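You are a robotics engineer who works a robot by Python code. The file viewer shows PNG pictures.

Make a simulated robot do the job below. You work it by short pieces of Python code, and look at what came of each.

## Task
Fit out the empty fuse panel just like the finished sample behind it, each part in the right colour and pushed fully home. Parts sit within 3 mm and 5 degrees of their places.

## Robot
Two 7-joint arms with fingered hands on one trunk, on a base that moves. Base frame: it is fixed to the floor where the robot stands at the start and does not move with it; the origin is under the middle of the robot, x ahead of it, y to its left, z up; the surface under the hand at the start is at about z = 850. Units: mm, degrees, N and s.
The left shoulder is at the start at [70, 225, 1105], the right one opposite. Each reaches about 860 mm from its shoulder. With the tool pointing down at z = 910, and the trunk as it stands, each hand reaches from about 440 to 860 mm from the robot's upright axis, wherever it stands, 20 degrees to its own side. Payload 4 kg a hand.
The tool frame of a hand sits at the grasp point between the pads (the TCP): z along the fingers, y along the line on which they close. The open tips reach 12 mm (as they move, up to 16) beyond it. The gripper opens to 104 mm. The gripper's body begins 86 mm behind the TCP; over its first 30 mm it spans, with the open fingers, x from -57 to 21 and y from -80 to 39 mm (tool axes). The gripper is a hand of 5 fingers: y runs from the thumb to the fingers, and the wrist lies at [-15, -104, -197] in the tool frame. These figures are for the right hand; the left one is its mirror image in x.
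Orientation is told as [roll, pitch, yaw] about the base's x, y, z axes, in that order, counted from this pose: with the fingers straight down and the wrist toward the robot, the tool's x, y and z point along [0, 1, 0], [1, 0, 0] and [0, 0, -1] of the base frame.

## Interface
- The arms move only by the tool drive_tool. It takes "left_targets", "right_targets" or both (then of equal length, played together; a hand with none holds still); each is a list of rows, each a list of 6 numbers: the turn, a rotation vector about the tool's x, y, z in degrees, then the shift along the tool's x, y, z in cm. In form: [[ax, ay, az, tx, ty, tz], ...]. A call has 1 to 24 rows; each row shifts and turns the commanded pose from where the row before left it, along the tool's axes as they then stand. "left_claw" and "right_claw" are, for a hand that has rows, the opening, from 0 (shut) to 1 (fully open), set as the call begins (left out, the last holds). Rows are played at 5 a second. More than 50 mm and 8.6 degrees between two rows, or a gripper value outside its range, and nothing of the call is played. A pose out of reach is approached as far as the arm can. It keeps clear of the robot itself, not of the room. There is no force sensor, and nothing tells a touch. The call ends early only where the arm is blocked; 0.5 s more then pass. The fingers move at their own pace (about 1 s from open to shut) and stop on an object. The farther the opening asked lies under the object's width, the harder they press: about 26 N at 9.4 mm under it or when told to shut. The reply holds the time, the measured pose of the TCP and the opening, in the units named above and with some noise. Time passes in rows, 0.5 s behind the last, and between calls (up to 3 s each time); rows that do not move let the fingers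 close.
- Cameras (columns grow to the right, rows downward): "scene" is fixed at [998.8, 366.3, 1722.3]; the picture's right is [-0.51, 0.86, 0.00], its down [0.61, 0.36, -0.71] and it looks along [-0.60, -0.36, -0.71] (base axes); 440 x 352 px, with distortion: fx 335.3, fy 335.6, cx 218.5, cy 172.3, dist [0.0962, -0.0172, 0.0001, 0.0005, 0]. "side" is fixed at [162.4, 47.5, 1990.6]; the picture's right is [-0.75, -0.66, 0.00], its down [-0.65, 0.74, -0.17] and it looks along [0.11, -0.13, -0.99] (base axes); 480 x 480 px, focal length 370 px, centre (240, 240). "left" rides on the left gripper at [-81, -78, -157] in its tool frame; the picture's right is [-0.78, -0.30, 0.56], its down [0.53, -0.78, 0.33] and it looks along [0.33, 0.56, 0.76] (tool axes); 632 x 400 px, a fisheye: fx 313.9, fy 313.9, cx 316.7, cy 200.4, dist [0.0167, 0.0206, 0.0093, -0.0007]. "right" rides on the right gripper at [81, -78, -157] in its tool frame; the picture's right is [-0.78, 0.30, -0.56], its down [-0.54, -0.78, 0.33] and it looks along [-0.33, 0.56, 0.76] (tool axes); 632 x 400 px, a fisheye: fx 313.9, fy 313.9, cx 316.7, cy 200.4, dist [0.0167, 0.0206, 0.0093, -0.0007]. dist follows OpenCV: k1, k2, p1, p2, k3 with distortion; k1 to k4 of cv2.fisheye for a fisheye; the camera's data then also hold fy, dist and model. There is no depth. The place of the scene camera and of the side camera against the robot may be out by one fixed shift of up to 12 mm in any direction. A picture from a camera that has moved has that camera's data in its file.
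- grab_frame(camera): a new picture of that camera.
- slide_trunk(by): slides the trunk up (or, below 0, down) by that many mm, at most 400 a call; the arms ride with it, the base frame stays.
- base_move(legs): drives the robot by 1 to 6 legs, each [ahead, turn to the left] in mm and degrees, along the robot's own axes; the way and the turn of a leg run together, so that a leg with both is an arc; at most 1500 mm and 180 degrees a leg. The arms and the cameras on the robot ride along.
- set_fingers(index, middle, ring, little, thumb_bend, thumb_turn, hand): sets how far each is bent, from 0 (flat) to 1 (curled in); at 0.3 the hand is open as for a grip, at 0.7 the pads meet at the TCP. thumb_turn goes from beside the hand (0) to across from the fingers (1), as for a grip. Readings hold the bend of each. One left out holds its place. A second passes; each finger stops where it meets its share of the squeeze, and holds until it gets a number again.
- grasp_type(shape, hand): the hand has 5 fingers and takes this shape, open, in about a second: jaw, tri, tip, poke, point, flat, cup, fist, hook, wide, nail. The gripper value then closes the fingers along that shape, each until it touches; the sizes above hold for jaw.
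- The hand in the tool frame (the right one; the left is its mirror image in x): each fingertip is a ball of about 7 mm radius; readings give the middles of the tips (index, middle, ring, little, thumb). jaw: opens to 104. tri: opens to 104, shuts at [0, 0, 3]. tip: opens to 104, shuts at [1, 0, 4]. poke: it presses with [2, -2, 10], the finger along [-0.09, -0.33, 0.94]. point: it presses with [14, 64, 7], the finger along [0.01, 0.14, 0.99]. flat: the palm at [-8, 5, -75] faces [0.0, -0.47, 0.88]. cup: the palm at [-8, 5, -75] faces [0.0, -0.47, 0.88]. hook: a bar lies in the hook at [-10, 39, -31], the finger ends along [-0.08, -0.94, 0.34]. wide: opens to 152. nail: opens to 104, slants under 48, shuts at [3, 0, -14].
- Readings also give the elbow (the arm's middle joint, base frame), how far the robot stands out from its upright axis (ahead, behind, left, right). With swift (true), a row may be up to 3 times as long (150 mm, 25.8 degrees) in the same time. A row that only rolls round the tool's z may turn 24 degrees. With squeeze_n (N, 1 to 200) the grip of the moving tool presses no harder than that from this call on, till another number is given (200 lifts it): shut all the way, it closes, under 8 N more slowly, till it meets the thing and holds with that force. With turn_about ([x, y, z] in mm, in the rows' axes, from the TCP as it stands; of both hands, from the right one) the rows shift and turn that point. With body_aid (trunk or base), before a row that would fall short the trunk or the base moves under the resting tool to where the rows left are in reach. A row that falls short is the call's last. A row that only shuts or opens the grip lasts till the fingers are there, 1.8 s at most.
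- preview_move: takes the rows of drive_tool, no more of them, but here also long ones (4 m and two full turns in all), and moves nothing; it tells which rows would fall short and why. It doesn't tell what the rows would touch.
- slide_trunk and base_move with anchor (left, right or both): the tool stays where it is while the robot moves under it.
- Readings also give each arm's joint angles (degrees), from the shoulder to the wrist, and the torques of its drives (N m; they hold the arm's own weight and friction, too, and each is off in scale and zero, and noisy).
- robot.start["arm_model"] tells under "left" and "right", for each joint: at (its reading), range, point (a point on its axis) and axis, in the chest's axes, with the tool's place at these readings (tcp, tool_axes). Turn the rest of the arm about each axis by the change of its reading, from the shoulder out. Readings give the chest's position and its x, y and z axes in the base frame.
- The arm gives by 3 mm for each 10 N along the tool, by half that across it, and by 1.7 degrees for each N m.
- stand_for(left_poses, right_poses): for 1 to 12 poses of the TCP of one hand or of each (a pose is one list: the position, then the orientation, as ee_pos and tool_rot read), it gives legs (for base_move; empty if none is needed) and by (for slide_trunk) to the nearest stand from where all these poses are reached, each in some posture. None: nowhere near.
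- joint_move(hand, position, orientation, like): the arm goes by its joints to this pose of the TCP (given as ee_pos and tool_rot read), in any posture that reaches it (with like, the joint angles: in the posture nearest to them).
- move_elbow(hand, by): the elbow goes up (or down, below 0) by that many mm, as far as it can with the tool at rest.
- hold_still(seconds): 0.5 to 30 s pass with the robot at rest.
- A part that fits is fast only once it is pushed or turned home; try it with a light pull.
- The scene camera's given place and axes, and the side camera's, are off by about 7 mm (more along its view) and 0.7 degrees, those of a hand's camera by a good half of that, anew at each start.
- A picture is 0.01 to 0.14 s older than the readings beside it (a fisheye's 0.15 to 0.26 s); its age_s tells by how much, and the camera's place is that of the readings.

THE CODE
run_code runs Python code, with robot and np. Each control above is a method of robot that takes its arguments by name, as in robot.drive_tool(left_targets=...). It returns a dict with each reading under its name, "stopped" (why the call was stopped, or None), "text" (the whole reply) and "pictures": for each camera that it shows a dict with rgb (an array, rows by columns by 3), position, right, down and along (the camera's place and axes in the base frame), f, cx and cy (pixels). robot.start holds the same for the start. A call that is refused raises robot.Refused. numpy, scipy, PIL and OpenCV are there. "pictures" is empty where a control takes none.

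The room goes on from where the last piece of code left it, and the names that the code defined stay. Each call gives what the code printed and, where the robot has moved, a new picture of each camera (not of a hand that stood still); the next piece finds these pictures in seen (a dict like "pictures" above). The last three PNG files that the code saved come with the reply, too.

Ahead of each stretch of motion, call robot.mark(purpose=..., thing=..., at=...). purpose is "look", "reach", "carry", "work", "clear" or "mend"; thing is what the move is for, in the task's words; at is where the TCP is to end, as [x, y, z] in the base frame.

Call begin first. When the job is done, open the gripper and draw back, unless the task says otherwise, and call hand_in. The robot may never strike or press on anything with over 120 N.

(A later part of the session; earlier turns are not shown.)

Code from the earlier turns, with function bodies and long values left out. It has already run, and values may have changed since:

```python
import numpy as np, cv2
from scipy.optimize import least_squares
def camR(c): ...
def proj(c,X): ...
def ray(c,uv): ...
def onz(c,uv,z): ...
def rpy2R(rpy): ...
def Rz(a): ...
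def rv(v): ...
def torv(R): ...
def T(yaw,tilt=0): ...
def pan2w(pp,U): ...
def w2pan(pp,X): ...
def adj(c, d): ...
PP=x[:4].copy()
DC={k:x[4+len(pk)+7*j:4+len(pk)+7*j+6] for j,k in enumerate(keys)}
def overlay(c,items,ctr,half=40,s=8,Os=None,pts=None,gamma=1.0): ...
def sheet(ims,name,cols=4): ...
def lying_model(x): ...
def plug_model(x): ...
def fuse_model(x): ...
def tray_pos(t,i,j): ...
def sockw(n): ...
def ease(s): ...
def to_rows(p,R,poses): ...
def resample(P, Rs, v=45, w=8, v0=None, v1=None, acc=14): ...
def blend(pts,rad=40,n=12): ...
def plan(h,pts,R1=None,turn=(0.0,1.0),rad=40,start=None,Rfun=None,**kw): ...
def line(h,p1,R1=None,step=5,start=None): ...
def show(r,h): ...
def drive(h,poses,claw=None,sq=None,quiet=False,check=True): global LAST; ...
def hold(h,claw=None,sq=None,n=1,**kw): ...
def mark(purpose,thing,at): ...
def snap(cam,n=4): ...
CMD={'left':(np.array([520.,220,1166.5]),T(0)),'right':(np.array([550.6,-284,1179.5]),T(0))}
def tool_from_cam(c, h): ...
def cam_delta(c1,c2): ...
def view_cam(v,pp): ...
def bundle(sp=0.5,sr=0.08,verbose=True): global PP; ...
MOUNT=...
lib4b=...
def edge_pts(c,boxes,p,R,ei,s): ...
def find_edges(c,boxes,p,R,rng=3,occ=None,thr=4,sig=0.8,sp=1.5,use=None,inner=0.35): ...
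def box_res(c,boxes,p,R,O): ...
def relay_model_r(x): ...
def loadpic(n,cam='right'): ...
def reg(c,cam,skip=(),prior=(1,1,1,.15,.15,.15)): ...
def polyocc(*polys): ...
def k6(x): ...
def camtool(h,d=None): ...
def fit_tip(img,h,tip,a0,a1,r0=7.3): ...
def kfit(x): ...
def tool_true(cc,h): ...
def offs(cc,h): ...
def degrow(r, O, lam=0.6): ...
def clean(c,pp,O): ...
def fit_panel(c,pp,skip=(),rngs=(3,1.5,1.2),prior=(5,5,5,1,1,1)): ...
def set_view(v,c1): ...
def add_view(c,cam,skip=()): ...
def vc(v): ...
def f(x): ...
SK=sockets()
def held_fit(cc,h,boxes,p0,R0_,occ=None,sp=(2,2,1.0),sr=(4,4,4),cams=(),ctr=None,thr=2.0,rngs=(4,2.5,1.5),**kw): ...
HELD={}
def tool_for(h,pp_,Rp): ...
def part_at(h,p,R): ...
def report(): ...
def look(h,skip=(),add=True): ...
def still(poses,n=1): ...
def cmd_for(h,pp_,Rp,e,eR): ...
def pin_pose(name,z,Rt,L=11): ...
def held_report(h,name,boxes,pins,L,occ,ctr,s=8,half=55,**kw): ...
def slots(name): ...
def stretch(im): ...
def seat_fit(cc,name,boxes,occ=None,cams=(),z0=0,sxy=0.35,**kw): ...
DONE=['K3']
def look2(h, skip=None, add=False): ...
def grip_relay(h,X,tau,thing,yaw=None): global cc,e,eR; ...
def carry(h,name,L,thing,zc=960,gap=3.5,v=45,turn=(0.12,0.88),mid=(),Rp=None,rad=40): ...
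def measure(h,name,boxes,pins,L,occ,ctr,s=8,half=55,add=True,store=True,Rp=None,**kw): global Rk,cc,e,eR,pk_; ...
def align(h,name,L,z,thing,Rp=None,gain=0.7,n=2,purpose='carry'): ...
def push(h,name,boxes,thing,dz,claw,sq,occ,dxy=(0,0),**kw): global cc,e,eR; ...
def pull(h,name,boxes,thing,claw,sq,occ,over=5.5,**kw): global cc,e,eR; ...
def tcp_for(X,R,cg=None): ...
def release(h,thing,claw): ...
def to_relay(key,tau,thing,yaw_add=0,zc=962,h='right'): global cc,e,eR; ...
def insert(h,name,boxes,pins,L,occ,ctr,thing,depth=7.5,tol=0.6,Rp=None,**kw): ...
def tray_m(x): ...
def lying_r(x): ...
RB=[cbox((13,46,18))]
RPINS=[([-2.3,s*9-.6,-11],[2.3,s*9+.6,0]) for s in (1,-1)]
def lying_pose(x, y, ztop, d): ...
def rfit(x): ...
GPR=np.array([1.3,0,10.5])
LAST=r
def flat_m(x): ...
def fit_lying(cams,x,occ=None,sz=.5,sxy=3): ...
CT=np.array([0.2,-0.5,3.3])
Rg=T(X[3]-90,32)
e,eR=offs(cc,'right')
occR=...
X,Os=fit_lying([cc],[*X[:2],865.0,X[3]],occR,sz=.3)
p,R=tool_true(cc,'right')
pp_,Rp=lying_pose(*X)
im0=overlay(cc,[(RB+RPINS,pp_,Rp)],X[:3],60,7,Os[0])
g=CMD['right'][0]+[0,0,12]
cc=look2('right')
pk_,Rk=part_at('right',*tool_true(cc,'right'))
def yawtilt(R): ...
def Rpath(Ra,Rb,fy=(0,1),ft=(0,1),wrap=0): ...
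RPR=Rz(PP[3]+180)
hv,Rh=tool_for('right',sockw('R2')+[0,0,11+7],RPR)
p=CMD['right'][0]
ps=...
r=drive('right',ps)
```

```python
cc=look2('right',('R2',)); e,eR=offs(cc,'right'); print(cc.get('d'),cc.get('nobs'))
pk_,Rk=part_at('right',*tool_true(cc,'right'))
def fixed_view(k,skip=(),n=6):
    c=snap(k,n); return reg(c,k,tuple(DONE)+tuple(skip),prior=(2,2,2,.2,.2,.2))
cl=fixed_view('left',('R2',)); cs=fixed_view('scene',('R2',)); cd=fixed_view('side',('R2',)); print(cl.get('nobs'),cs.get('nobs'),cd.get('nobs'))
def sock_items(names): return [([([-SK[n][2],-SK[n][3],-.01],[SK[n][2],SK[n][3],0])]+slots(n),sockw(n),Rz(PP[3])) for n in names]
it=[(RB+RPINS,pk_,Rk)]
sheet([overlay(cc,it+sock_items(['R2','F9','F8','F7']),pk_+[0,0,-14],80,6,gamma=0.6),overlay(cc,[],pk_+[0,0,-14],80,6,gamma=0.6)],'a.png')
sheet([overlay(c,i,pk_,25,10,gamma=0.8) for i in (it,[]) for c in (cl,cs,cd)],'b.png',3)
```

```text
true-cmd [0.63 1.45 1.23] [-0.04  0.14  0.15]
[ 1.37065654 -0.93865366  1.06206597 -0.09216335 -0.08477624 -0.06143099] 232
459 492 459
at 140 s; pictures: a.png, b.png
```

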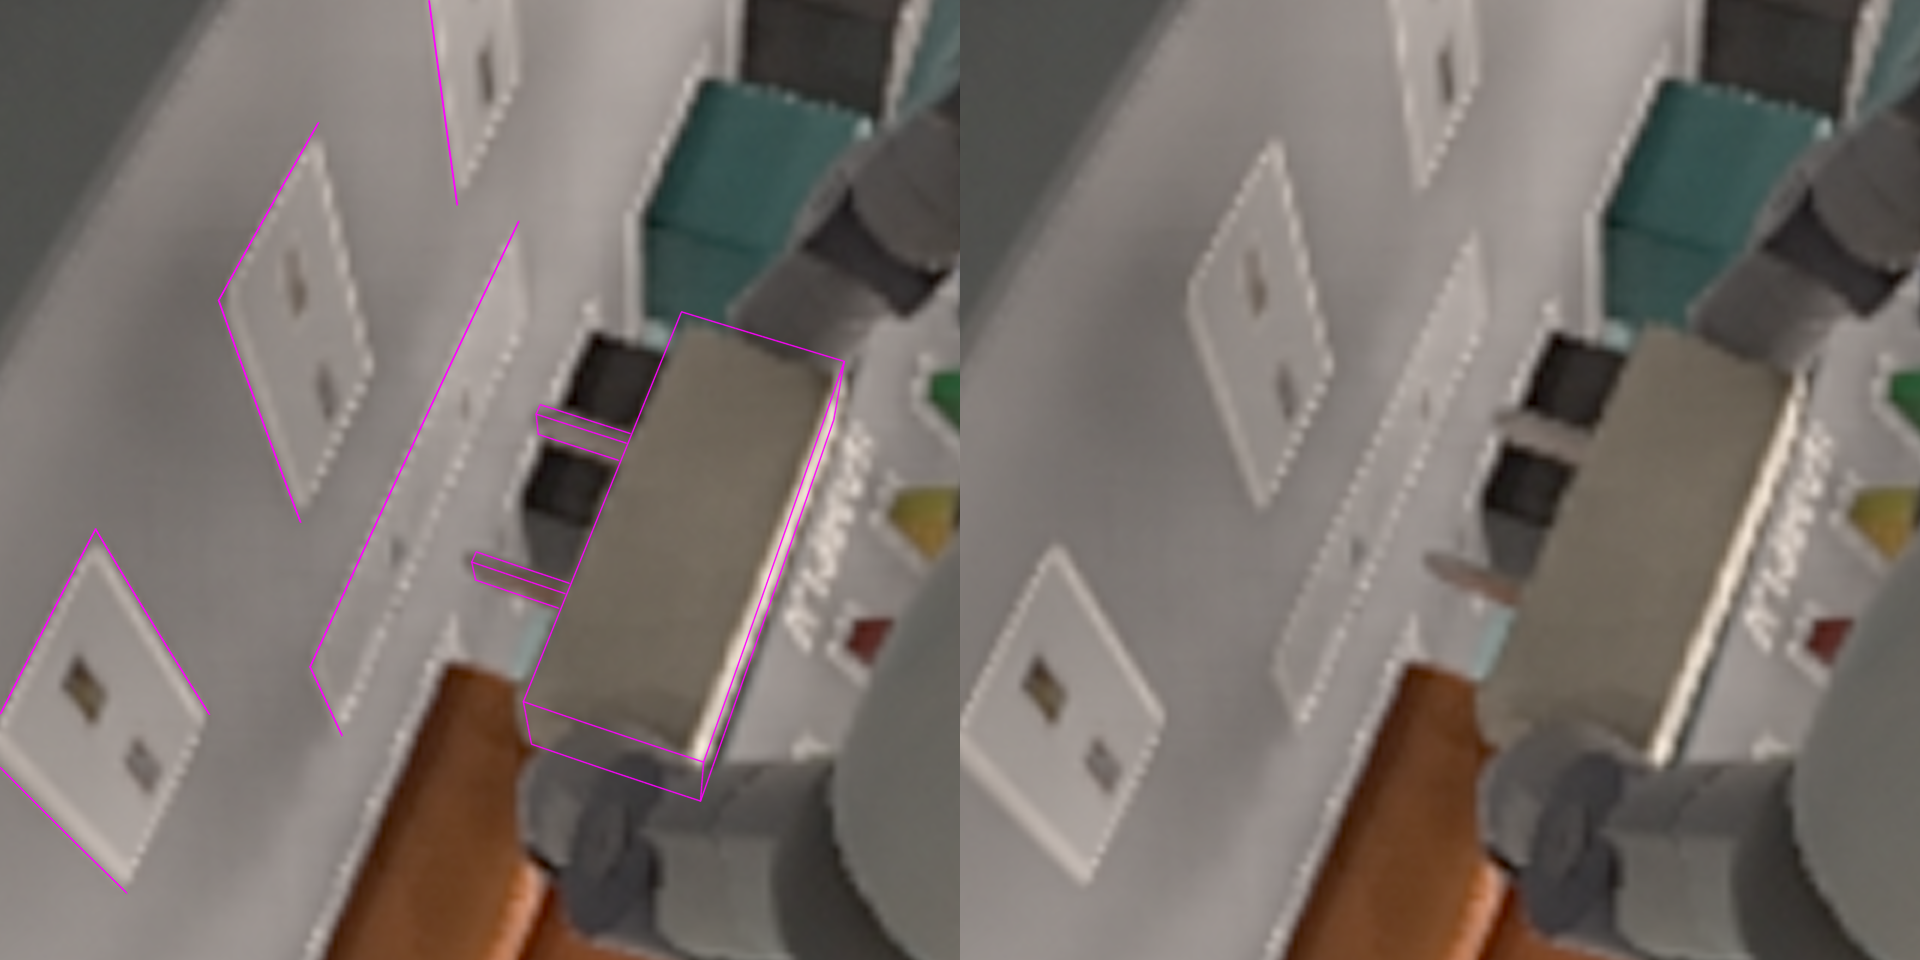

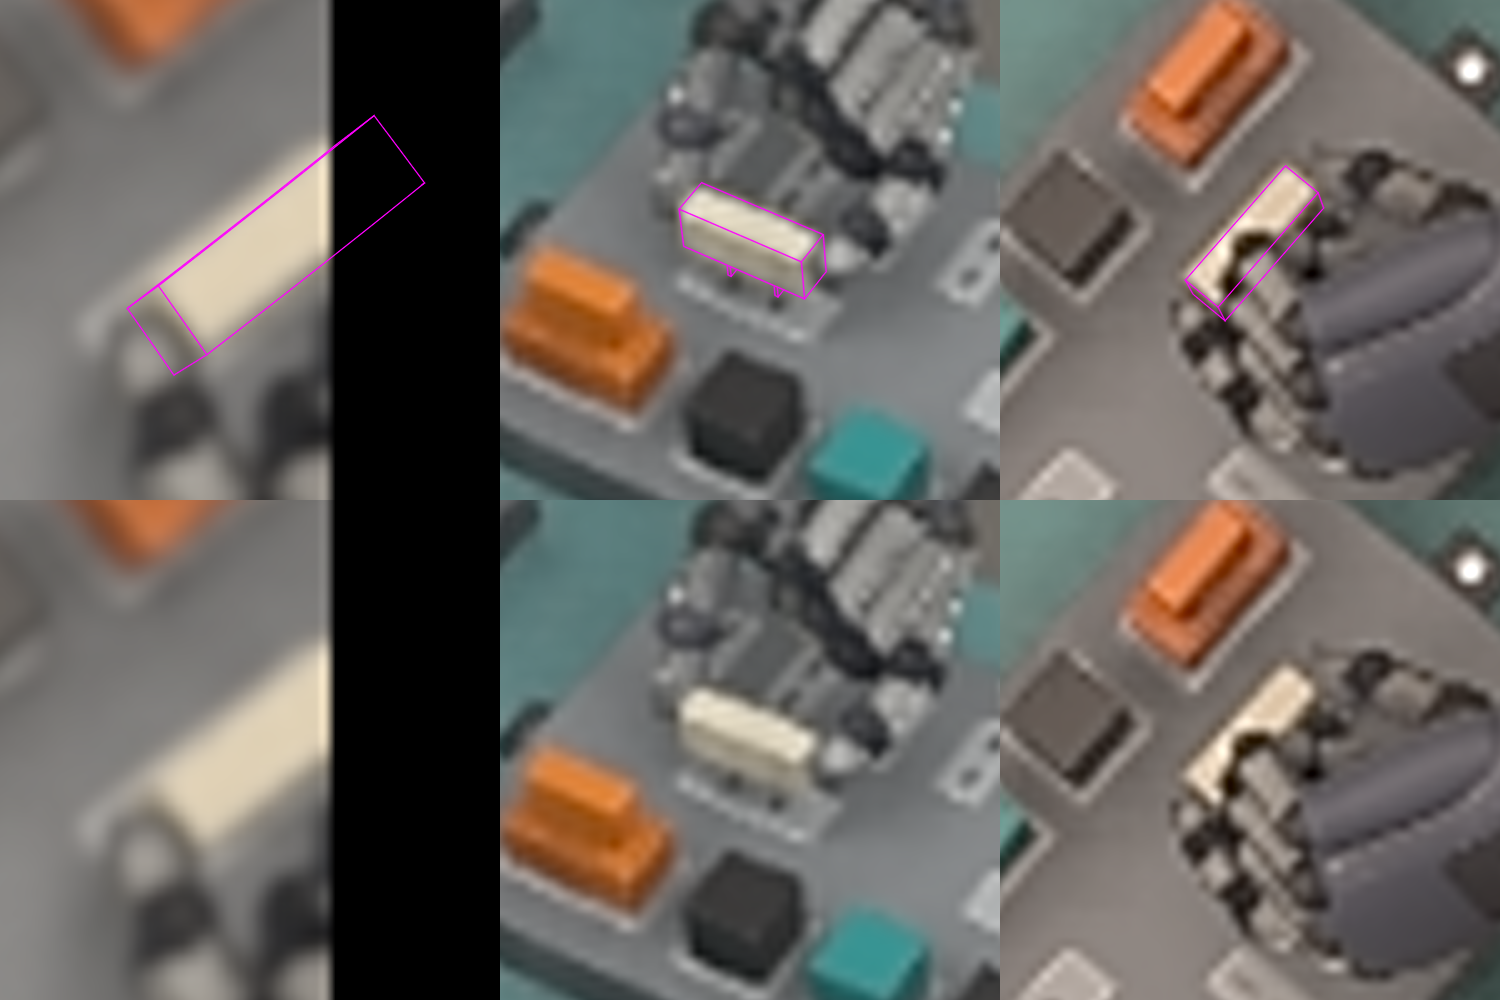

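```python
def draw_flat(im,c,ctr,half,s,names,col=(0,255,255)):
    u0,v0=np.round(proj(c,ctr)).astype(int)-half
    for n in names:
        for lo,hi in [([-SK[n][2],-SK[n][3]],[SK[n][2],SK[n][3]])]+slots(n):
            q=proj(c,pan2w(PP,np.array(SK[n][:2])+np.array([[lo[0],lo[1]],[hi[0],lo[1]],[hi[0],hi[1]],[lo[0],hi[1]]])))
            cv2.polylines(im,[np.round(((q-[u0,v0])*s+s/2)*16).astype(np.int32)],True,col,1,cv2.LINE_AA,4)
    return im
def pad(c,m=12):
    n=dict(c); n['rgb']=cv2.copyMakeBorder(np.asarray(c['rgb'],np.float32),m,m,m,m,cv2.BORDER_REPLICATE); n['cx']=c['cx']+m; n['cy']=c['cy']+m; n['valid']=(m+2,m+2,c['rgb'].shape[1]+m-3,c['rgb'].shape[0]+m-3); return n
# edges of RB: 0-3 along x (y side, z side), 4-7 along y (x side, z side), 8-11 along z (x side, y side)
def multi_fit(views,boxes,p0,R0_,ctr,sp,sr,rngs=(2.5,2,1.5),pts=()):
    ctr=np.array(ctr,float)
    def m(y):
        R=rv(y[3:6])@R0_; return boxes,p0+R0_@ctr+y[:3]-R@ctr,R
    x=np.zeros(6+len(views)); sg=np.r_[sp,sr,[0.25]*len(views)]
    for rng in rngs:
        Os=[find_edges(v['c'],*m(x),rng=rng,occ=v.get('occ'),use=v.get('use'),thr=v.get('thr',2.5),inner=v.get('inner',0.5),sp=v.get('sp',1.2)) for v in views]
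        def ff(y):
            r=np.concatenate([(box_res(v['c'],*m(y),O)+y[6+j]*O[:,6])/0.3*v.get('w',1) for j,(v,O) in enumerate(zip(views,Os))])
            r=np.sign(r)*np.sqrt(2*np.log1p(r*r/2)); _,p,R=m(y)
            return np.r_[r*0.6,y/sg,*[(proj(c,p+R@X)-uv)/s for c,X,uv,s in pts]]
        s=least_squares(ff,x); x=s.x
    sd=np.sqrt(np.diag(np.linalg.inv(s.jac.T@s.jac)))
    print('shift',np.round(x[:3],2),'rot',np.round(x[3:6],2),'grow',np.round(x[6:],2),'sd',np.round(sd[:6],2),[len(o) for o in Os],[round(float(np.median(abs(box_res(v['c'],*m(x),O)))),2) if len(O) else None for v,O in zip(views,Os)])
    return m(x)[1],m(x)[2],Os
def occ_valid(c,X):
    uv=proj(c,X); a=c['valid']; return (uv[:,0]<a[0])|(uv[:,1]<a[1])|(uv[:,0]>a[2])|(uv[:,1]>a[3])
def top_edges(Rk): return [5,7]
clp=pad(cl)
far=5 if (Rk@[1,0,0])[0]<0 else 7; near=12-far
print(far,near)
views=[dict(c=cc,occ=occR,inner=0.4),dict(c=clp,occ=occ_valid,use=[5,7],inner=1,w=1.5),dict(c=cs,use=[5,7,far-1],inner=0.3,w=1),dict(c=cd,use=[far],inner=1,w=0.7)]
p1,R1,Os=multi_fit(views,RB,pk_,Rk,(0,0,10.5),(1.5,1,1),(2,4,2))
print('part vs socket',np.round(p1-sockw('R2'),2),np.round(torv(R1@RPR.T),2),'pin tips',np.round(p1+R1@[0,0,-11]-sockw('R2'),2))
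it=[(RB+RPINS,p1,R1)]; ctr=p1+[0,0,-8]
sheet([draw_flat(overlay(cc,it,ctr,70,8,Os[0],gamma=0.6),cc,ctr,70,8,['R2','F9','F8','F7'])],'a.png')
sheet([overlay(v['c'],it,p1,22,12,O,gamma=0.8) for v,O in zip(views[1:],Os[1:])],'b.png',3)
```

```text
5 7
shift [ 1.46 -0.47 -0.35] rot [ 2.04  1.49 -0.64] grow [ 0.3   0.37 -0.01 -0.02] sd [0.19 0.21 0.05 0.21 1.07 0.72] [118, 22, 21, 8] [0.31, 0.39, 0.17, 0.14]
part vs socket [ 1.79  1.36 18.88] [ 2.    1.63 -0.49] pin tips [1.48 1.75 7.89]
at 140 s; pictures: a.png, b.png
```

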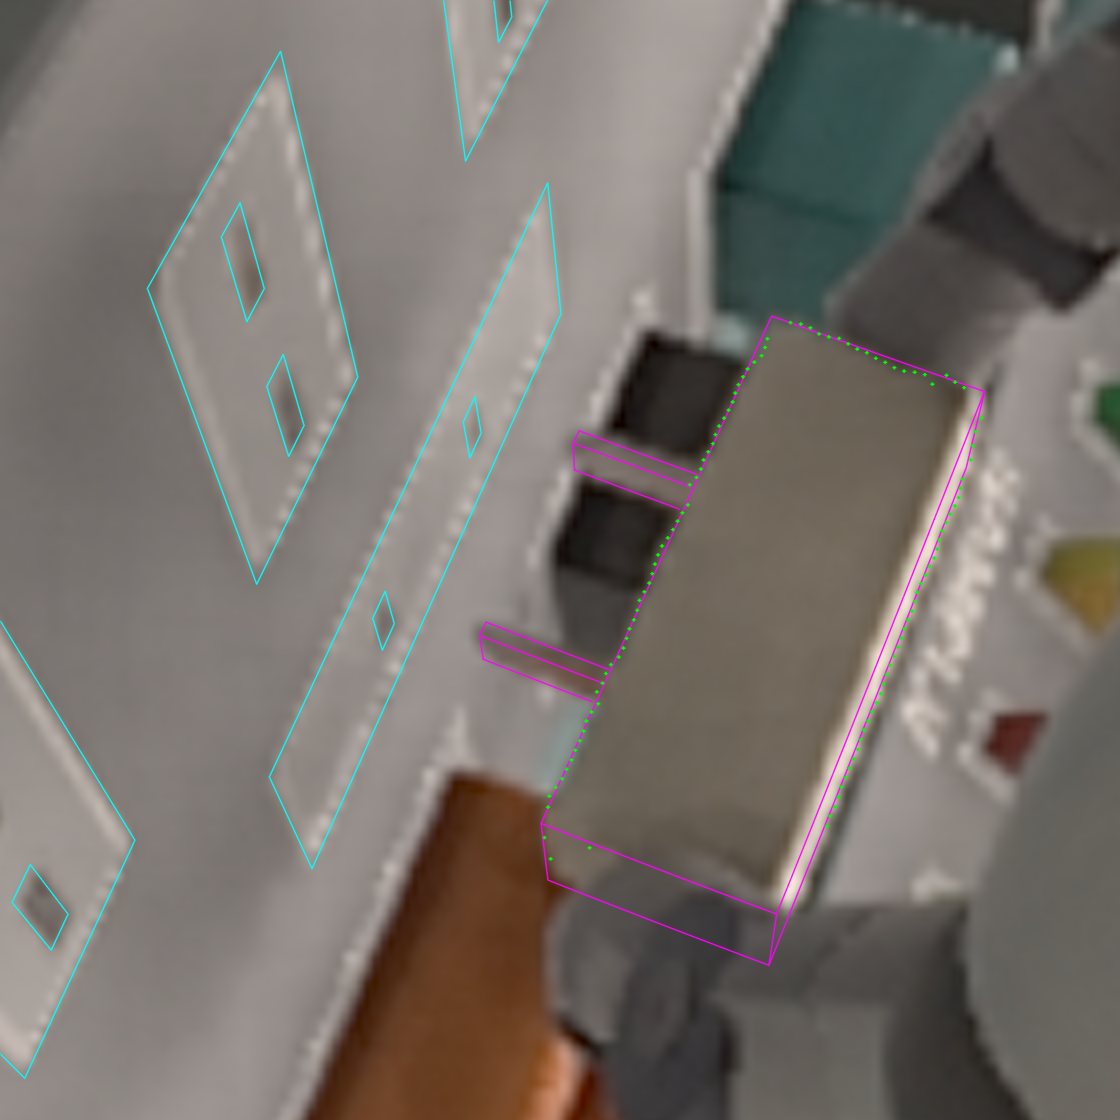

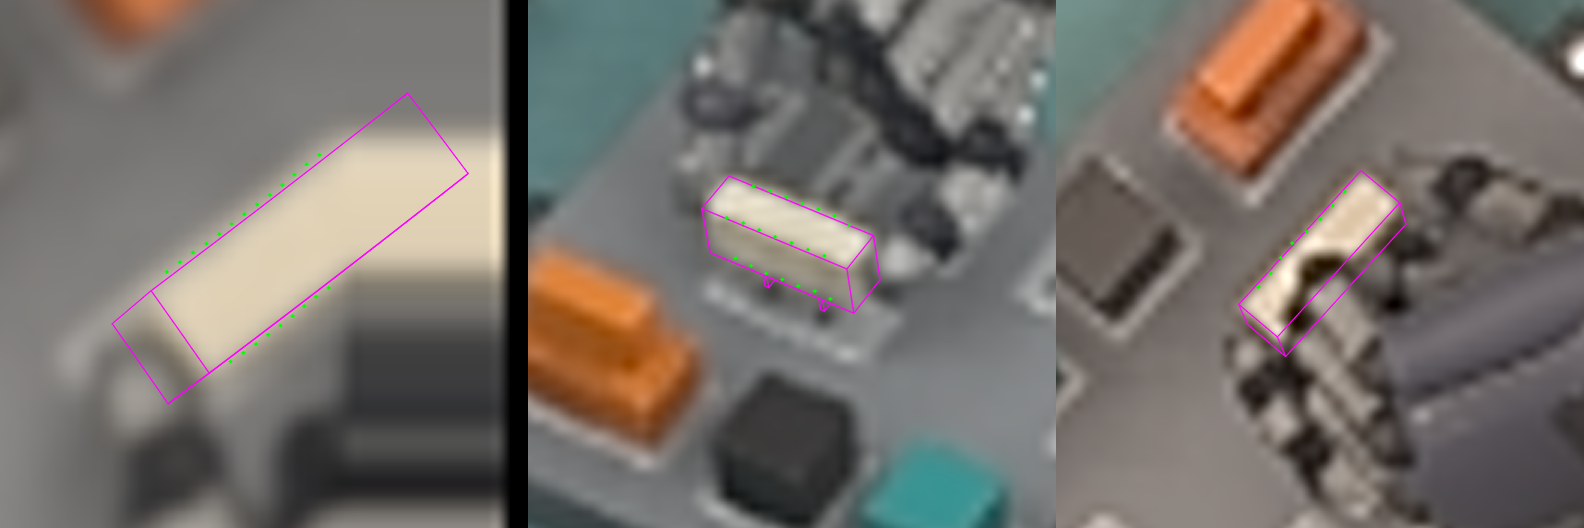

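```python
def pin_obs(c,p,R,L=11):
    # lateral middle of each pin near its tip, from the picture
    out=[]
    img=np.asarray(c['rgb'],np.float32)
    for s in (1,-1):
        a=proj(c,p+R@[0,s*9,-L]); b=proj(c,p+R@[0,s*9,0]); out.append((a,b))
    return out
def measure_R(name,store=True,sp=(1,.7,.7),sr=(1.5,2,1.5),use_left=True):
    global cc,e,eR,pk_,Rk,cl,cs,cd
    cc=look2('right',(name,)); e,eR=offs(cc,'right'); p,R=tool_true(cc,'right'); pk_,Rk=part_at('right',p,R)
    cl=pad(fixed_view('left',(name,),4)); cs=fixed_view('scene',(name,)); cd=fixed_view('side',(name,))
    views=[dict(c=cc,occ=occR,inner=0.4),dict(c=cl,occ=occ_valid,use=[5,7],inner=1,w=1.5*use_left),dict(c=cs,use=[5,7,4],inner=0.3,w=1),dict(c=cd,use=[5],inner=1,w=0.7)]
    pk_,Rk,Os=multi_fit(views,RB,pk_,Rk,(0,0,10.5),sp,sr)
    if store: HELD['right']=(R.T@(pk_-p),R.T@Rk)
    tips=pk_+Rk@[0,0,-11]-sockw(name)
    print('part vs socket',np.round(pk_-sockw(name),2),np.round(torv(Rk@RPR.T),2),'pin tips',np.round(tips,2))
    it=[(RB+RPINS,pk_,Rk)]; ctr=pk_+[0,0,-2]
    sheet([draw_flat(overlay(cc,it,ctr,50,9,Os[0],gamma=0.6),cc,ctr,50,9,[name]),overlay(cc,[],ctr,50,9,gamma=0.6)],'a.png')
    sheet([overlay(v['c'],it,pk_,22,10,O,gamma=0.8) for v,O in zip(views[1:],Os[1:])],'b.png',3)
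    return tips
pk_,Rk=p1,R1; p,R=tool_true(cc,'right'); HELD['right']=(R.T@(pk_-p),R.T@Rk)
g1,R1=align('right','R2',11,2.5,'cream resistor',Rp=RPR,gain=0.8)
drive('right',still(line('right',g1,R1,step=3.5),2))
tips=measure_R('R2')
```

```text
right t 140.7 stop None pos [423.  -81.5 903.4] d [0.1 1.5 0.8] dR [-0.1 -0.1  0.3] open 40.8 q [  57.   54. -106.  133.  -24.  -44.   14.] chest 1235.2
true-cmd [1.9  2.14 1.8 ] [-0.32 -0.15  0.2 ]
shift [-1.89 -1.08  0.7 ] rot [-1.58 -0.02  1.02] grow [ 0.18  0.14 -0.04 -0.06] sd [0.31 0.23 0.05 0.21 1.   0.93] [119, 8, 21, 8] [0.21, 0.17, 0.06, 0.12]
part vs socket [-0.49 -0.82 14.81] [-1.46  0.01  0.98] pin tips [-0.49 -1.1   3.82]
at 141 s; pictures: scene, right, side, a.png, b.png
```

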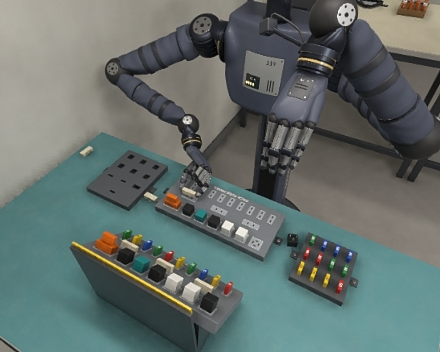

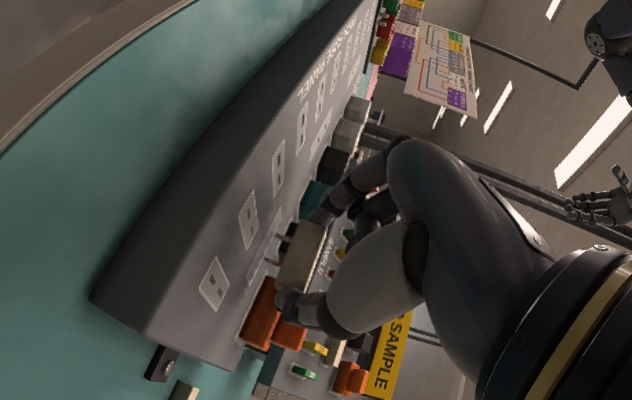

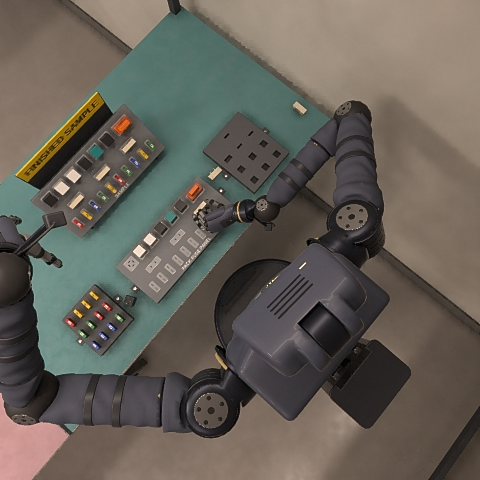

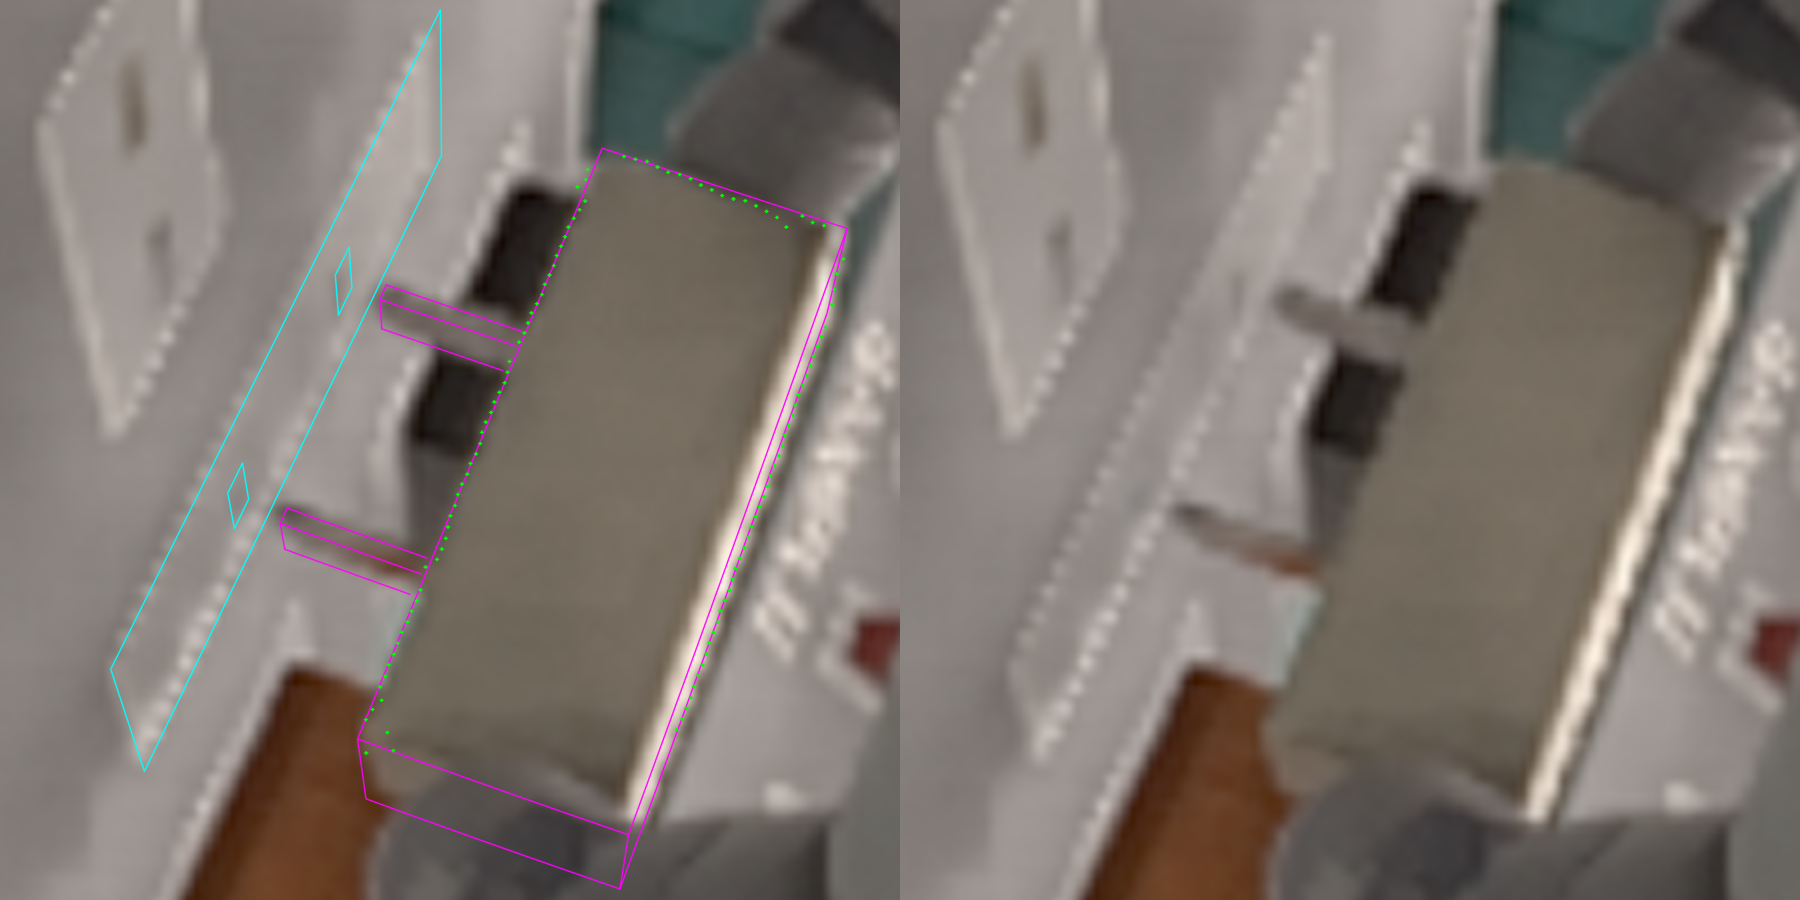

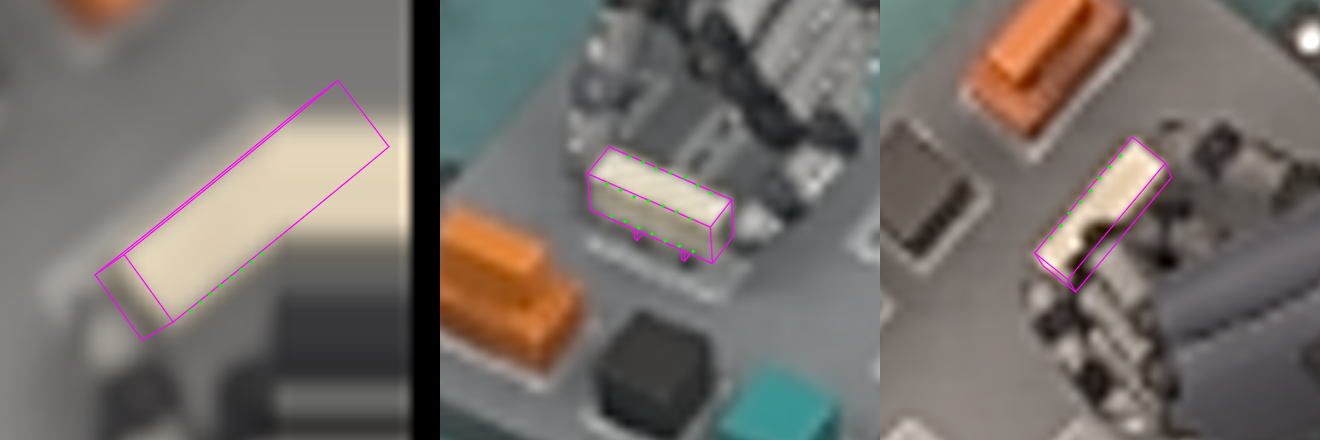

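```python
lib8 = r'''
from scipy.special import erf
OUT={'F':(17.6,7.95),'R':(9.6,26.1),'K':(17.1,17.1),'P':(16.1,28.1)}
LW=[1.1]
def photo_prep(c,names,occ=None,m=2.5):
    img=np.asarray(c['rgb'],np.float32).mean(2); H,W=img.shape; out=[]
    for n in names:
        u,v,hu,hv=SK[n]; q=proj(c,pan2w(PP,[[u+a*hu,v+b*hv] for a,b in ((1,1),(1,-1),(-1,-1),(-1,1))]))
        if ((pan2w(PP,[u,v])-c['position'])@camR(c)[2])<20 or np.abs(q).max()>3000: continue
        mk=np.zeros((H,W),np.uint8); cv2.fillConvexPoly(mk,np.round(q).astype(np.int32),1); mk=cv2.dilate(mk,cv2.getStructuringElement(cv2.MORPH_ELLIPSE,(7,7)))
        if occ is not None: mk[occ>0]=0
        mk[:2]=0; mk[-2:]=0; mk[:,:2]=0; mk[:,-2:]=0
        yy,xx=np.nonzero(mk)
        if len(yy)<120: continue
        uv=np.c_[xx,yy].astype(float); U=w2pan(PP,onz(c,uv,PP[2]))[:,:2]
        Jx=w2pan(PP,onz(c,uv+[.05,0],PP[2]))[:,:2]-U; Jy=w2pan(PP,onz(c,uv+[0,.05],PP[2]))[:,:2]-U; sg=np.hypot(Jx,Jy)/.05
        k=(np.abs(U[:,0]-u)<hu+12)&(np.abs(U[:,1]-v)<hv+6)
        out.append(dict(n=n,d=(ray(c,uv)@camR(c).T)[k],sg=sg[k],I=img[yy,xx][k],uv=uv[k],w=np.ones(k.sum())))
    return out
def photo_res(c,S,sig,grow=0,lw=None,upd=False):
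    R=camR(c); p=np.asarray(c['position']); res=[]; lw=LW[0] if lw is None else lw
    for s in S:
        d=s['d']@R; U=w2pan(PP,p+d*((PP[2]-p[2])/d[:,2])[:,None])[:,:2]-np.array(SK[s['n']][:2]); sg=s['sg']*sig*1.4142
        def rect(lo,hi): return np.prod(0.5*(erf((U-np.array(lo[:2]))/sg)-erf((U-np.array(hi[:2]))/sg)),1)
        h=np.array(OUT[s['n'][0]])+grow; o=rect(-h,h); i=rect(-h+lw,h-lw); x=(s['uv']-s['uv'].mean(0))/20
        A=np.c_[np.ones(len(o)),x,x*x,x[:,0]*x[:,1],o,o*x[:,0],o*x[:,1],o-i,np.array([rect(*b) for b in slots(s['n'])]).T]
        w=s['w']; co=np.linalg.solve((A*w[:,None]**2).T@A+1e-4*np.eye(A.shape[1]),(A*w[:,None]**2).T@s['I']); r=A@co-s['I']
        if upd:
            mad=max(np.median(np.abs(r)),0.5); s['mad']=mad; s['con']=co[6]/max(co[0],1); s['w']=1/np.sqrt(1+(r/(4*mad))**2)
        res.append(r*s['w']/max(s.get('mad',2),0.8)*(0.1<s.get('con',0.3)<0.8 and s.get('mad',1)<5))
    return np.concatenate(res)
def photo_reg(c,names,occ=None,prior=(1,1,1,.12,.12,.12),x0=None,sig=0.7,verbose=True):
    S=photo_prep(c if x0 is None else adj(c,x0),names,occ); x=np.r_[np.zeros(6) if x0 is None else x0,sig,0]
    for it in range(3):
        photo_res(adj(c,x),S,x[6],x[7],upd=True)
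        s=least_squares(lambda y:np.r_[photo_res(adj(c,y),S,y[6],y[7])*0.25,y[:6]/np.array(prior),(y[6]-sig)/0.3,y[7]/0.3],x,max_nfev=8); x=s.x
    if verbose: print('photo',np.round(x,2),'sd',np.round(np.sqrt(np.diag(np.linalg.inv(s.jac.T@s.jac)))[:6],2),[(q['n'],round(q['mad'],1),round(q['con'],2)) for q in S])
    n=adj(c,x); n['d']=x[:6]; return n
'''
exec(lib8); open('lib8.py','w').write(lib8)
def fused(h):
    robot.grab_frame(camera=h); c=snap(h,3)
    pg,Rg_=tool_from_cam(c,h); pr=np.array(LAST[h+'_ee_pos']); Rr=rpy2R(LAST[h+'_tool_rot']); pc,Rc=CMD[h]
    p=0.4*pg+0.3*pr+0.3*pc if np.linalg.norm(pr-pc)<2.5 else 0.5*pg+0.5*pr
    R=Rr@rv(torv(Rr.T@Rg_)*0.5); n=dict(c); n['position']=p+R@MOUNT[h][0]; n['right'],n['down'],n['along']=MOUNT[h][1]@R.T
    return adj(n,DC[h])
import time; t0=time.time()
cf=fused('right'); offs(cf,'right')
cp=photo_reg(cf,['F%d'%i for i in range(3,10)]+['R1','R2']); offs(cp,'right'); print(time.time()-t0)
ctr=sockw('R2')+[-20,0,0]
sheet([draw_flat(overlay(cp,[],ctr,70,9,gamma=0.8),cp,ctr,70,9,['R2','F9','F8','F7','F6'])],'a.png')
```

```text
true-cmd [0.37 0.45 1.09] [-0.11 -0.12  0.29]
photo [0.  0.  0.  0.  0.  0.  0.7 0. ] sd [1.   1.   1.   0.12 0.12 0.12] [('F3', np.float64(3.0), np.float64(-0.01)), ('F4', np.float64(3.7), np.float64(-0.02)), ('F5', np.float64(6.0), np.float64(-0.08)), ('F6', np.float64(5.1), np.float64(-0.1)), ('F7', np.float64(5.0), np.float64(-0.05)), ('F8', np.float64(5.6), np.float64(-0.06)), ('F9', np.float64(5.7), np.float64(-0.04)), ('R1', np.float64(5.6), np.float64(-0.05)), ('R2', np.float64(5.6), np.float64(-0.02))]
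true-cmd [0.37 0.45 1.09] [-0.11 -0.12  0.29]
3.9421660900115967
at 141 s; pictures: a.png
```

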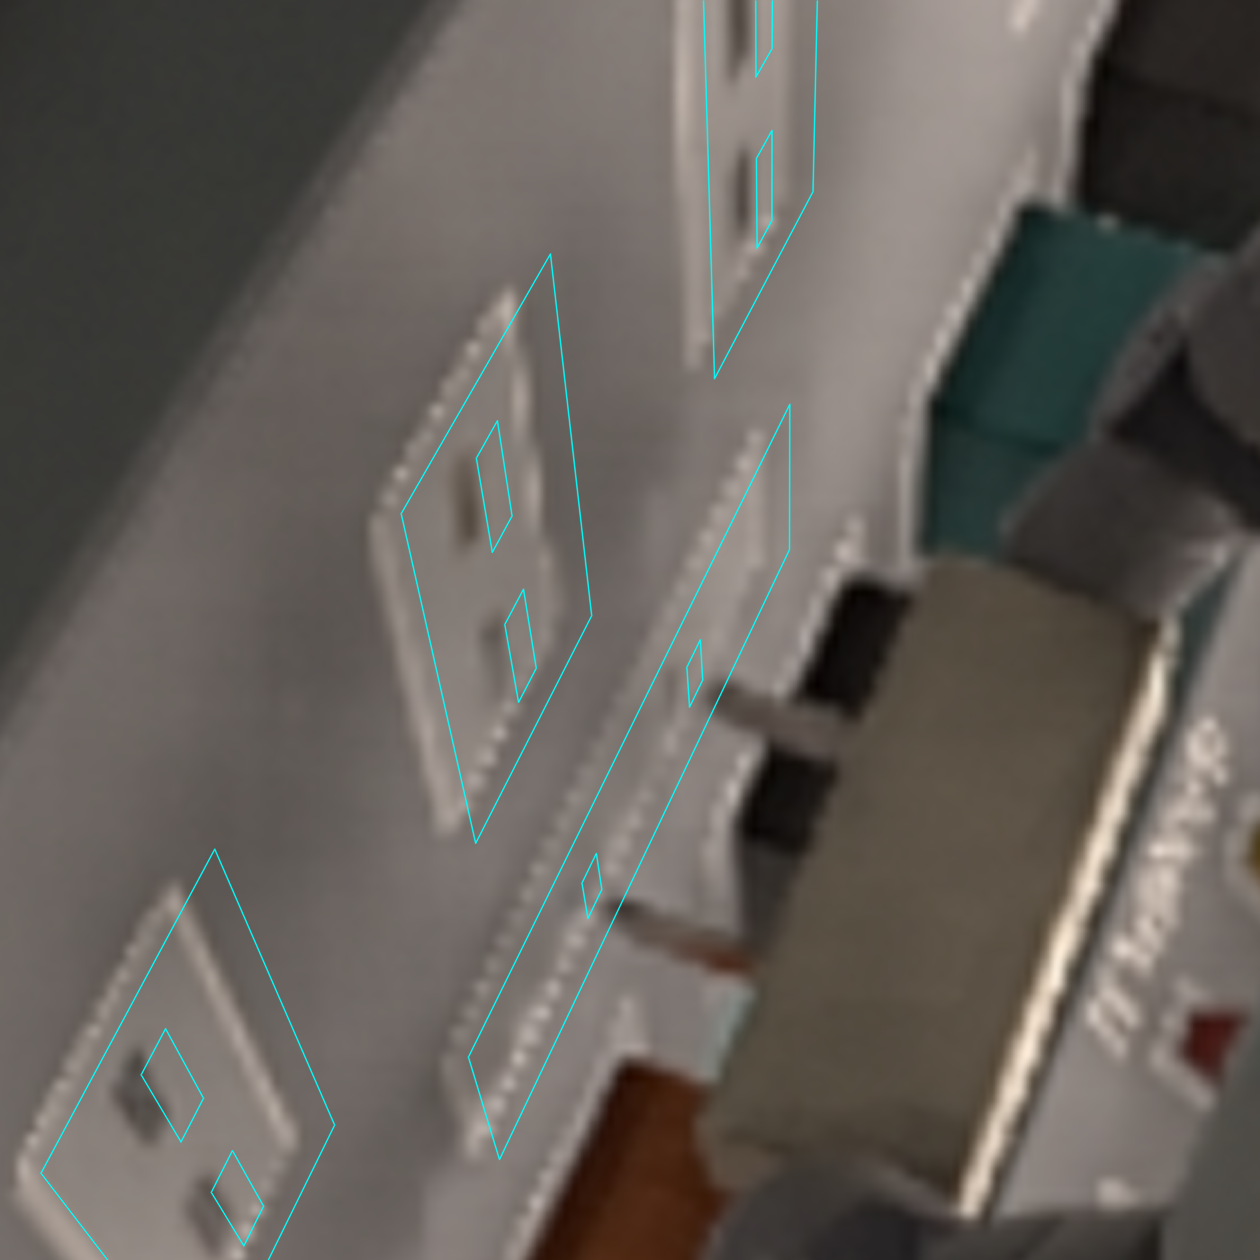

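```python
lib8b = r'''
def photo_reg(c,names,occ=None,prior=(2,2,2,.12,.12,.12),x0=None,sig=0.7,verbose=True,coarse=2.0):
    x0=np.zeros(6) if x0 is None else np.array(x0,float)
    if coarse:
        S=photo_prep(adj(c,x0),names,occ); best=None
        for a in np.arange(-coarse,coarse+.01,coarse/3):
            for b in np.arange(-coarse,coarse+.01,coarse/3):
                y=x0+[a,b,0,0,0,0]; v=np.sum(photo_res(adj(c,y),S,1.2)**2)
                if best is None or v<best[0]: best=(v,y)
        x0=best[1]
    x=np.r_[x0,sig,0]
    for it in range(3):
        if it<2: S=photo_prep(adj(c,x),names,occ)
        photo_res(adj(c,x),S,x[6],x[7],upd=True)
        s=least_squares(lambda y:np.r_[photo_res(adj(c,y),S,y[6],y[7])*0.25,y[:6]/np.array(prior),(y[6]-sig)/0.3,y[7]/0.3],x,max_nfev=6); x=s.x
    if verbose: print('photo',np.round(x,2),'sd',np.round(np.sqrt(np.diag(np.linalg.inv(s.jac.T@s.jac)))[:6],2),' '.join('%s:%.1f/%.2f'%(q['n'],q['mad'],q['con']) for q in S))
    n=adj(c,x); n['d']=x[:6]; return n
'''
exec(lib8b); open('lib8b.py','w').write(lib8b)
t0=time.time(); cp=photo_reg(cf,['F%d'%i for i in range(3,10)]+['R1','R2']); offs(cp,'right'); print(time.time()-t0)
sheet([draw_flat(overlay(cp,[],ctr,70,9,gamma=0.8),cp,ctr,70,9,['R2','F9','F8','F7','F6'])],'a.png')
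```

```text
photo [ 1.42 -0.57  0.7  -0.03  0.08 -0.03  0.67 -0.19] sd [0.07 0.11 0.08 0.04 0.02 0.02] F3:2.9/0.26 F4:2.9/0.23 F5:2.6/0.24 F6:2.3/0.23 F7:2.7/0.27 F8:2.1/0.38 F9:1.9/0.34 R1:1.7/0.25 R2:4.6/0.22
true-cmd [0.49 1.74 2.47] [-0.09 -0.21  0.29]
2.4939920902252197
at 141 s; pictures: a.png
```

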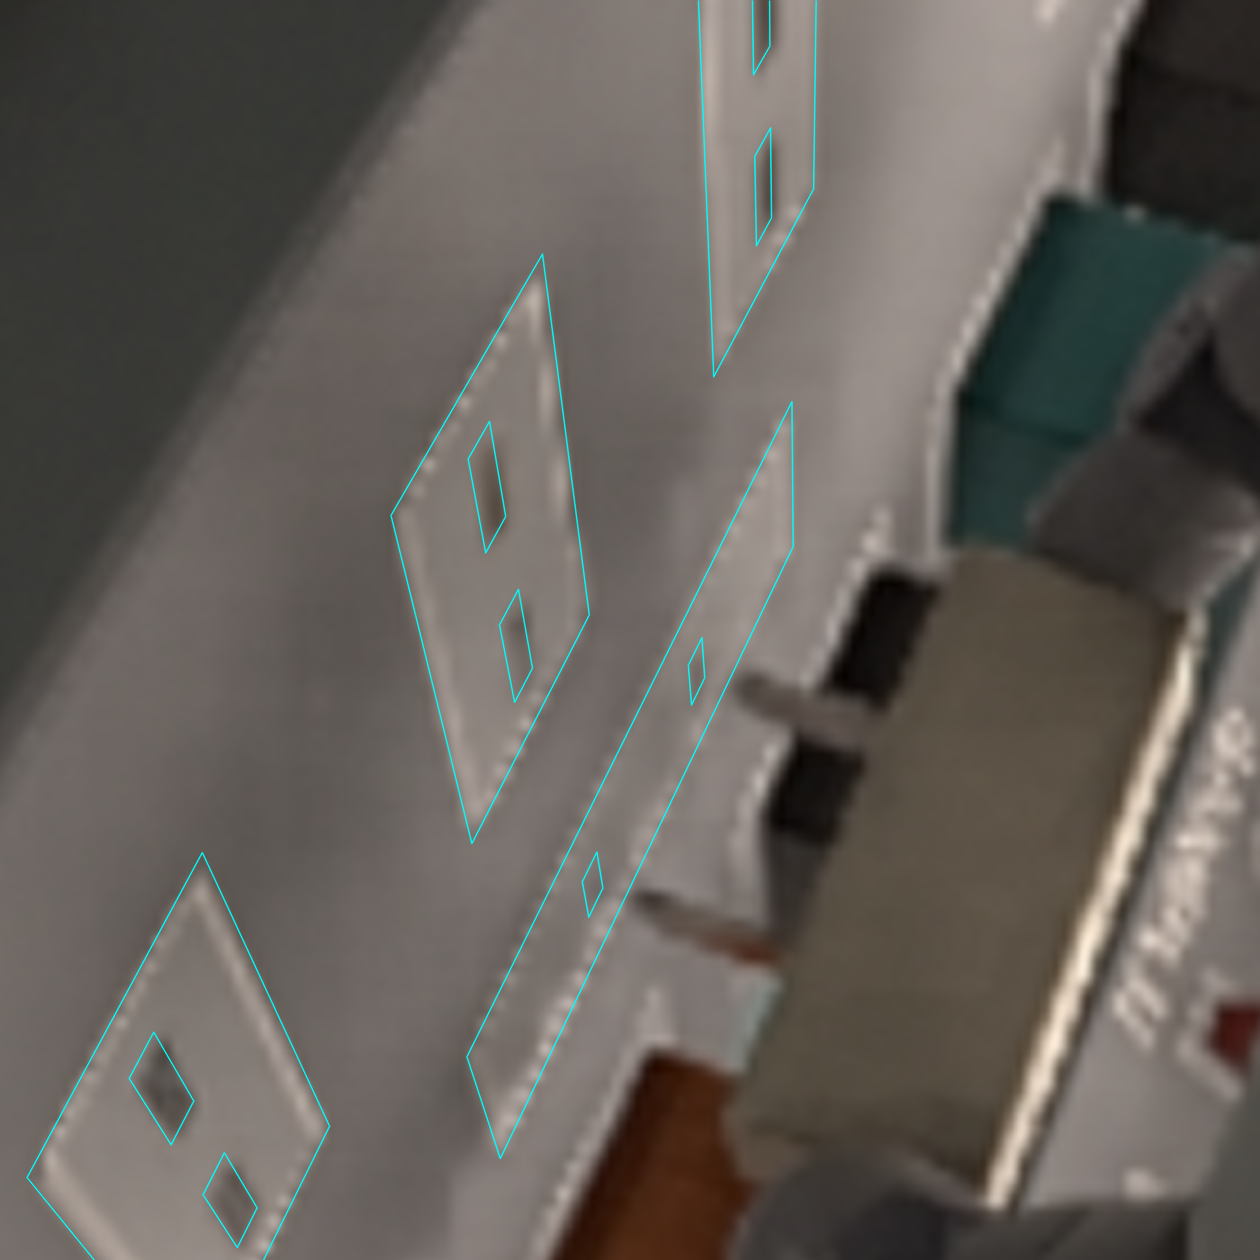

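```python
exec(lib4b.replace("rho=RHO[0]; X=","rho=np.minimum(RHO[0],np.array([0.3*np.min(np.subtract(b[1],b[0])) for b in boxes]))[np.asarray(ei)//12][:,None]; X="))
RPINS=[([-2.3,s*9-.5,-11],[2.3,s*9+.5,0]) for s in (1,-1)]
occR2=polyocc([(268,305),(272,290),(285,283),(300,283),(316,284),(324,275),(335,250),(350,232),(420,200),(420,350),(280,350)],[(308,216),(318,205),(335,212),(323,232),(309,226)])
def free_sockets(c,lim=330):
    return [n for n in SK if n not in DONE and n[0] in 'FR' and np.linalg.norm(sockw(n)-c['position'])<lim]
def measure_R(name,store=True,sp=(1,.7,.7),sr=(1.5,2,1.5),use_left=True):
    global cc,e,eR,pk_,Rk,cl,cs,cd,DG
    cf=fused('right'); cc=photo_reg(cf,[n for n in free_sockets(cf) if n!=name],x0=DG); DG=cc['d']*[1,1,1,0,0,0]
    e,eR=offs(cc,'right'); p,R=tool_true(cc,'right'); pk_,Rk=part_at('right',p,R)
    cl=pad(fixed_view('left',(name,),4)); cs=fixed_view('scene',(name,)); cd=fixed_view('side',(name,))
    views=[dict(c=cc,occ=occR2,inner=0.4,use=list(range(12))),dict(c=cl,occ=occ_valid,use=[5,7],inner=1,w=1.5*use_left),dict(c=cs,use=[5,7,4],inner=0.3,w=1),dict(c=cd,use=[5],inner=1,w=0.7),dict(c=cc,use=[20,21,22,23,32,33,34,35],inner=0,w=0.8)]
    pk_,Rk,Os=multi_fit(views,RB+RPINS,pk_,Rk,(0,0,10.5),sp,sr,rngs=(2,1.5,1.2))
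    if store: HELD['right']=(R.T@(pk_-p),R.T@Rk)
    tips=pk_+Rk@[0,0,-11]-sockw(name)
    print('part vs socket',np.round(pk_-sockw(name),2),np.round(torv(Rk@RPR.T),2),'pin tips',np.round(tips,2))
    it=[(RB+RPINS,pk_,Rk)]; ctr=pk_+[0,0,-2]
    sheet([draw_flat(overlay(cc,it,ctr,50,9,np.vstack([Os[0],Os[4]]),gamma=0.6),cc,ctr,50,9,[name]),overlay(cc,[],ctr,50,9,gamma=0.6)],'a.png')
    sheet([overlay(v['c'],it,pk_,22,10,O,gamma=0.8) for v,O in zip(views[1:4],Os[1:4])],'b.png',3)
    return tips
DG=cp['d']*[1,1,1,0,0,0]
p,R=tool_true(cp,'right'); pn=pk_+[0.4,0.8,0.6]; HELD['right']=(R.T@(pn-p),R.T@Rk)
tips=measure_R('R2')
```

```text
photo [ 1.38 -0.54  0.87 -0.03  0.07 -0.02  0.68 -0.2 ] sd [0.08 0.12 0.08 0.04 0.02 0.02] F2:3.1/0.22 F3:2.7/0.25 F4:3.1/0.23 F5:2.8/0.25 F6:2.2/0.23 F7:2.5/0.28 F8:2.2/0.37 F9:1.8/0.34 R1:2.1/0.24
true-cmd [0.66 1.79 2.36] [-0.09 -0.19  0.28]
shift [-0.7  -0.18 -0.11] rot [ 0.24 -0.62  0.25] grow [ 0.33  0.02  0.01 -0.02  0.24] sd [0.3  0.2  0.05 0.21 1.01 0.77] [105, 8, 21, 8, 31] [0.32, 0.03, 0.05, 0.04, 0.34]
part vs socket [-0.52 -0.11 15.19] [-1.22 -0.59  1.21] pin tips [-0.41 -0.34  4.2 ]
at 141 s; pictures: a.png, b.png
```

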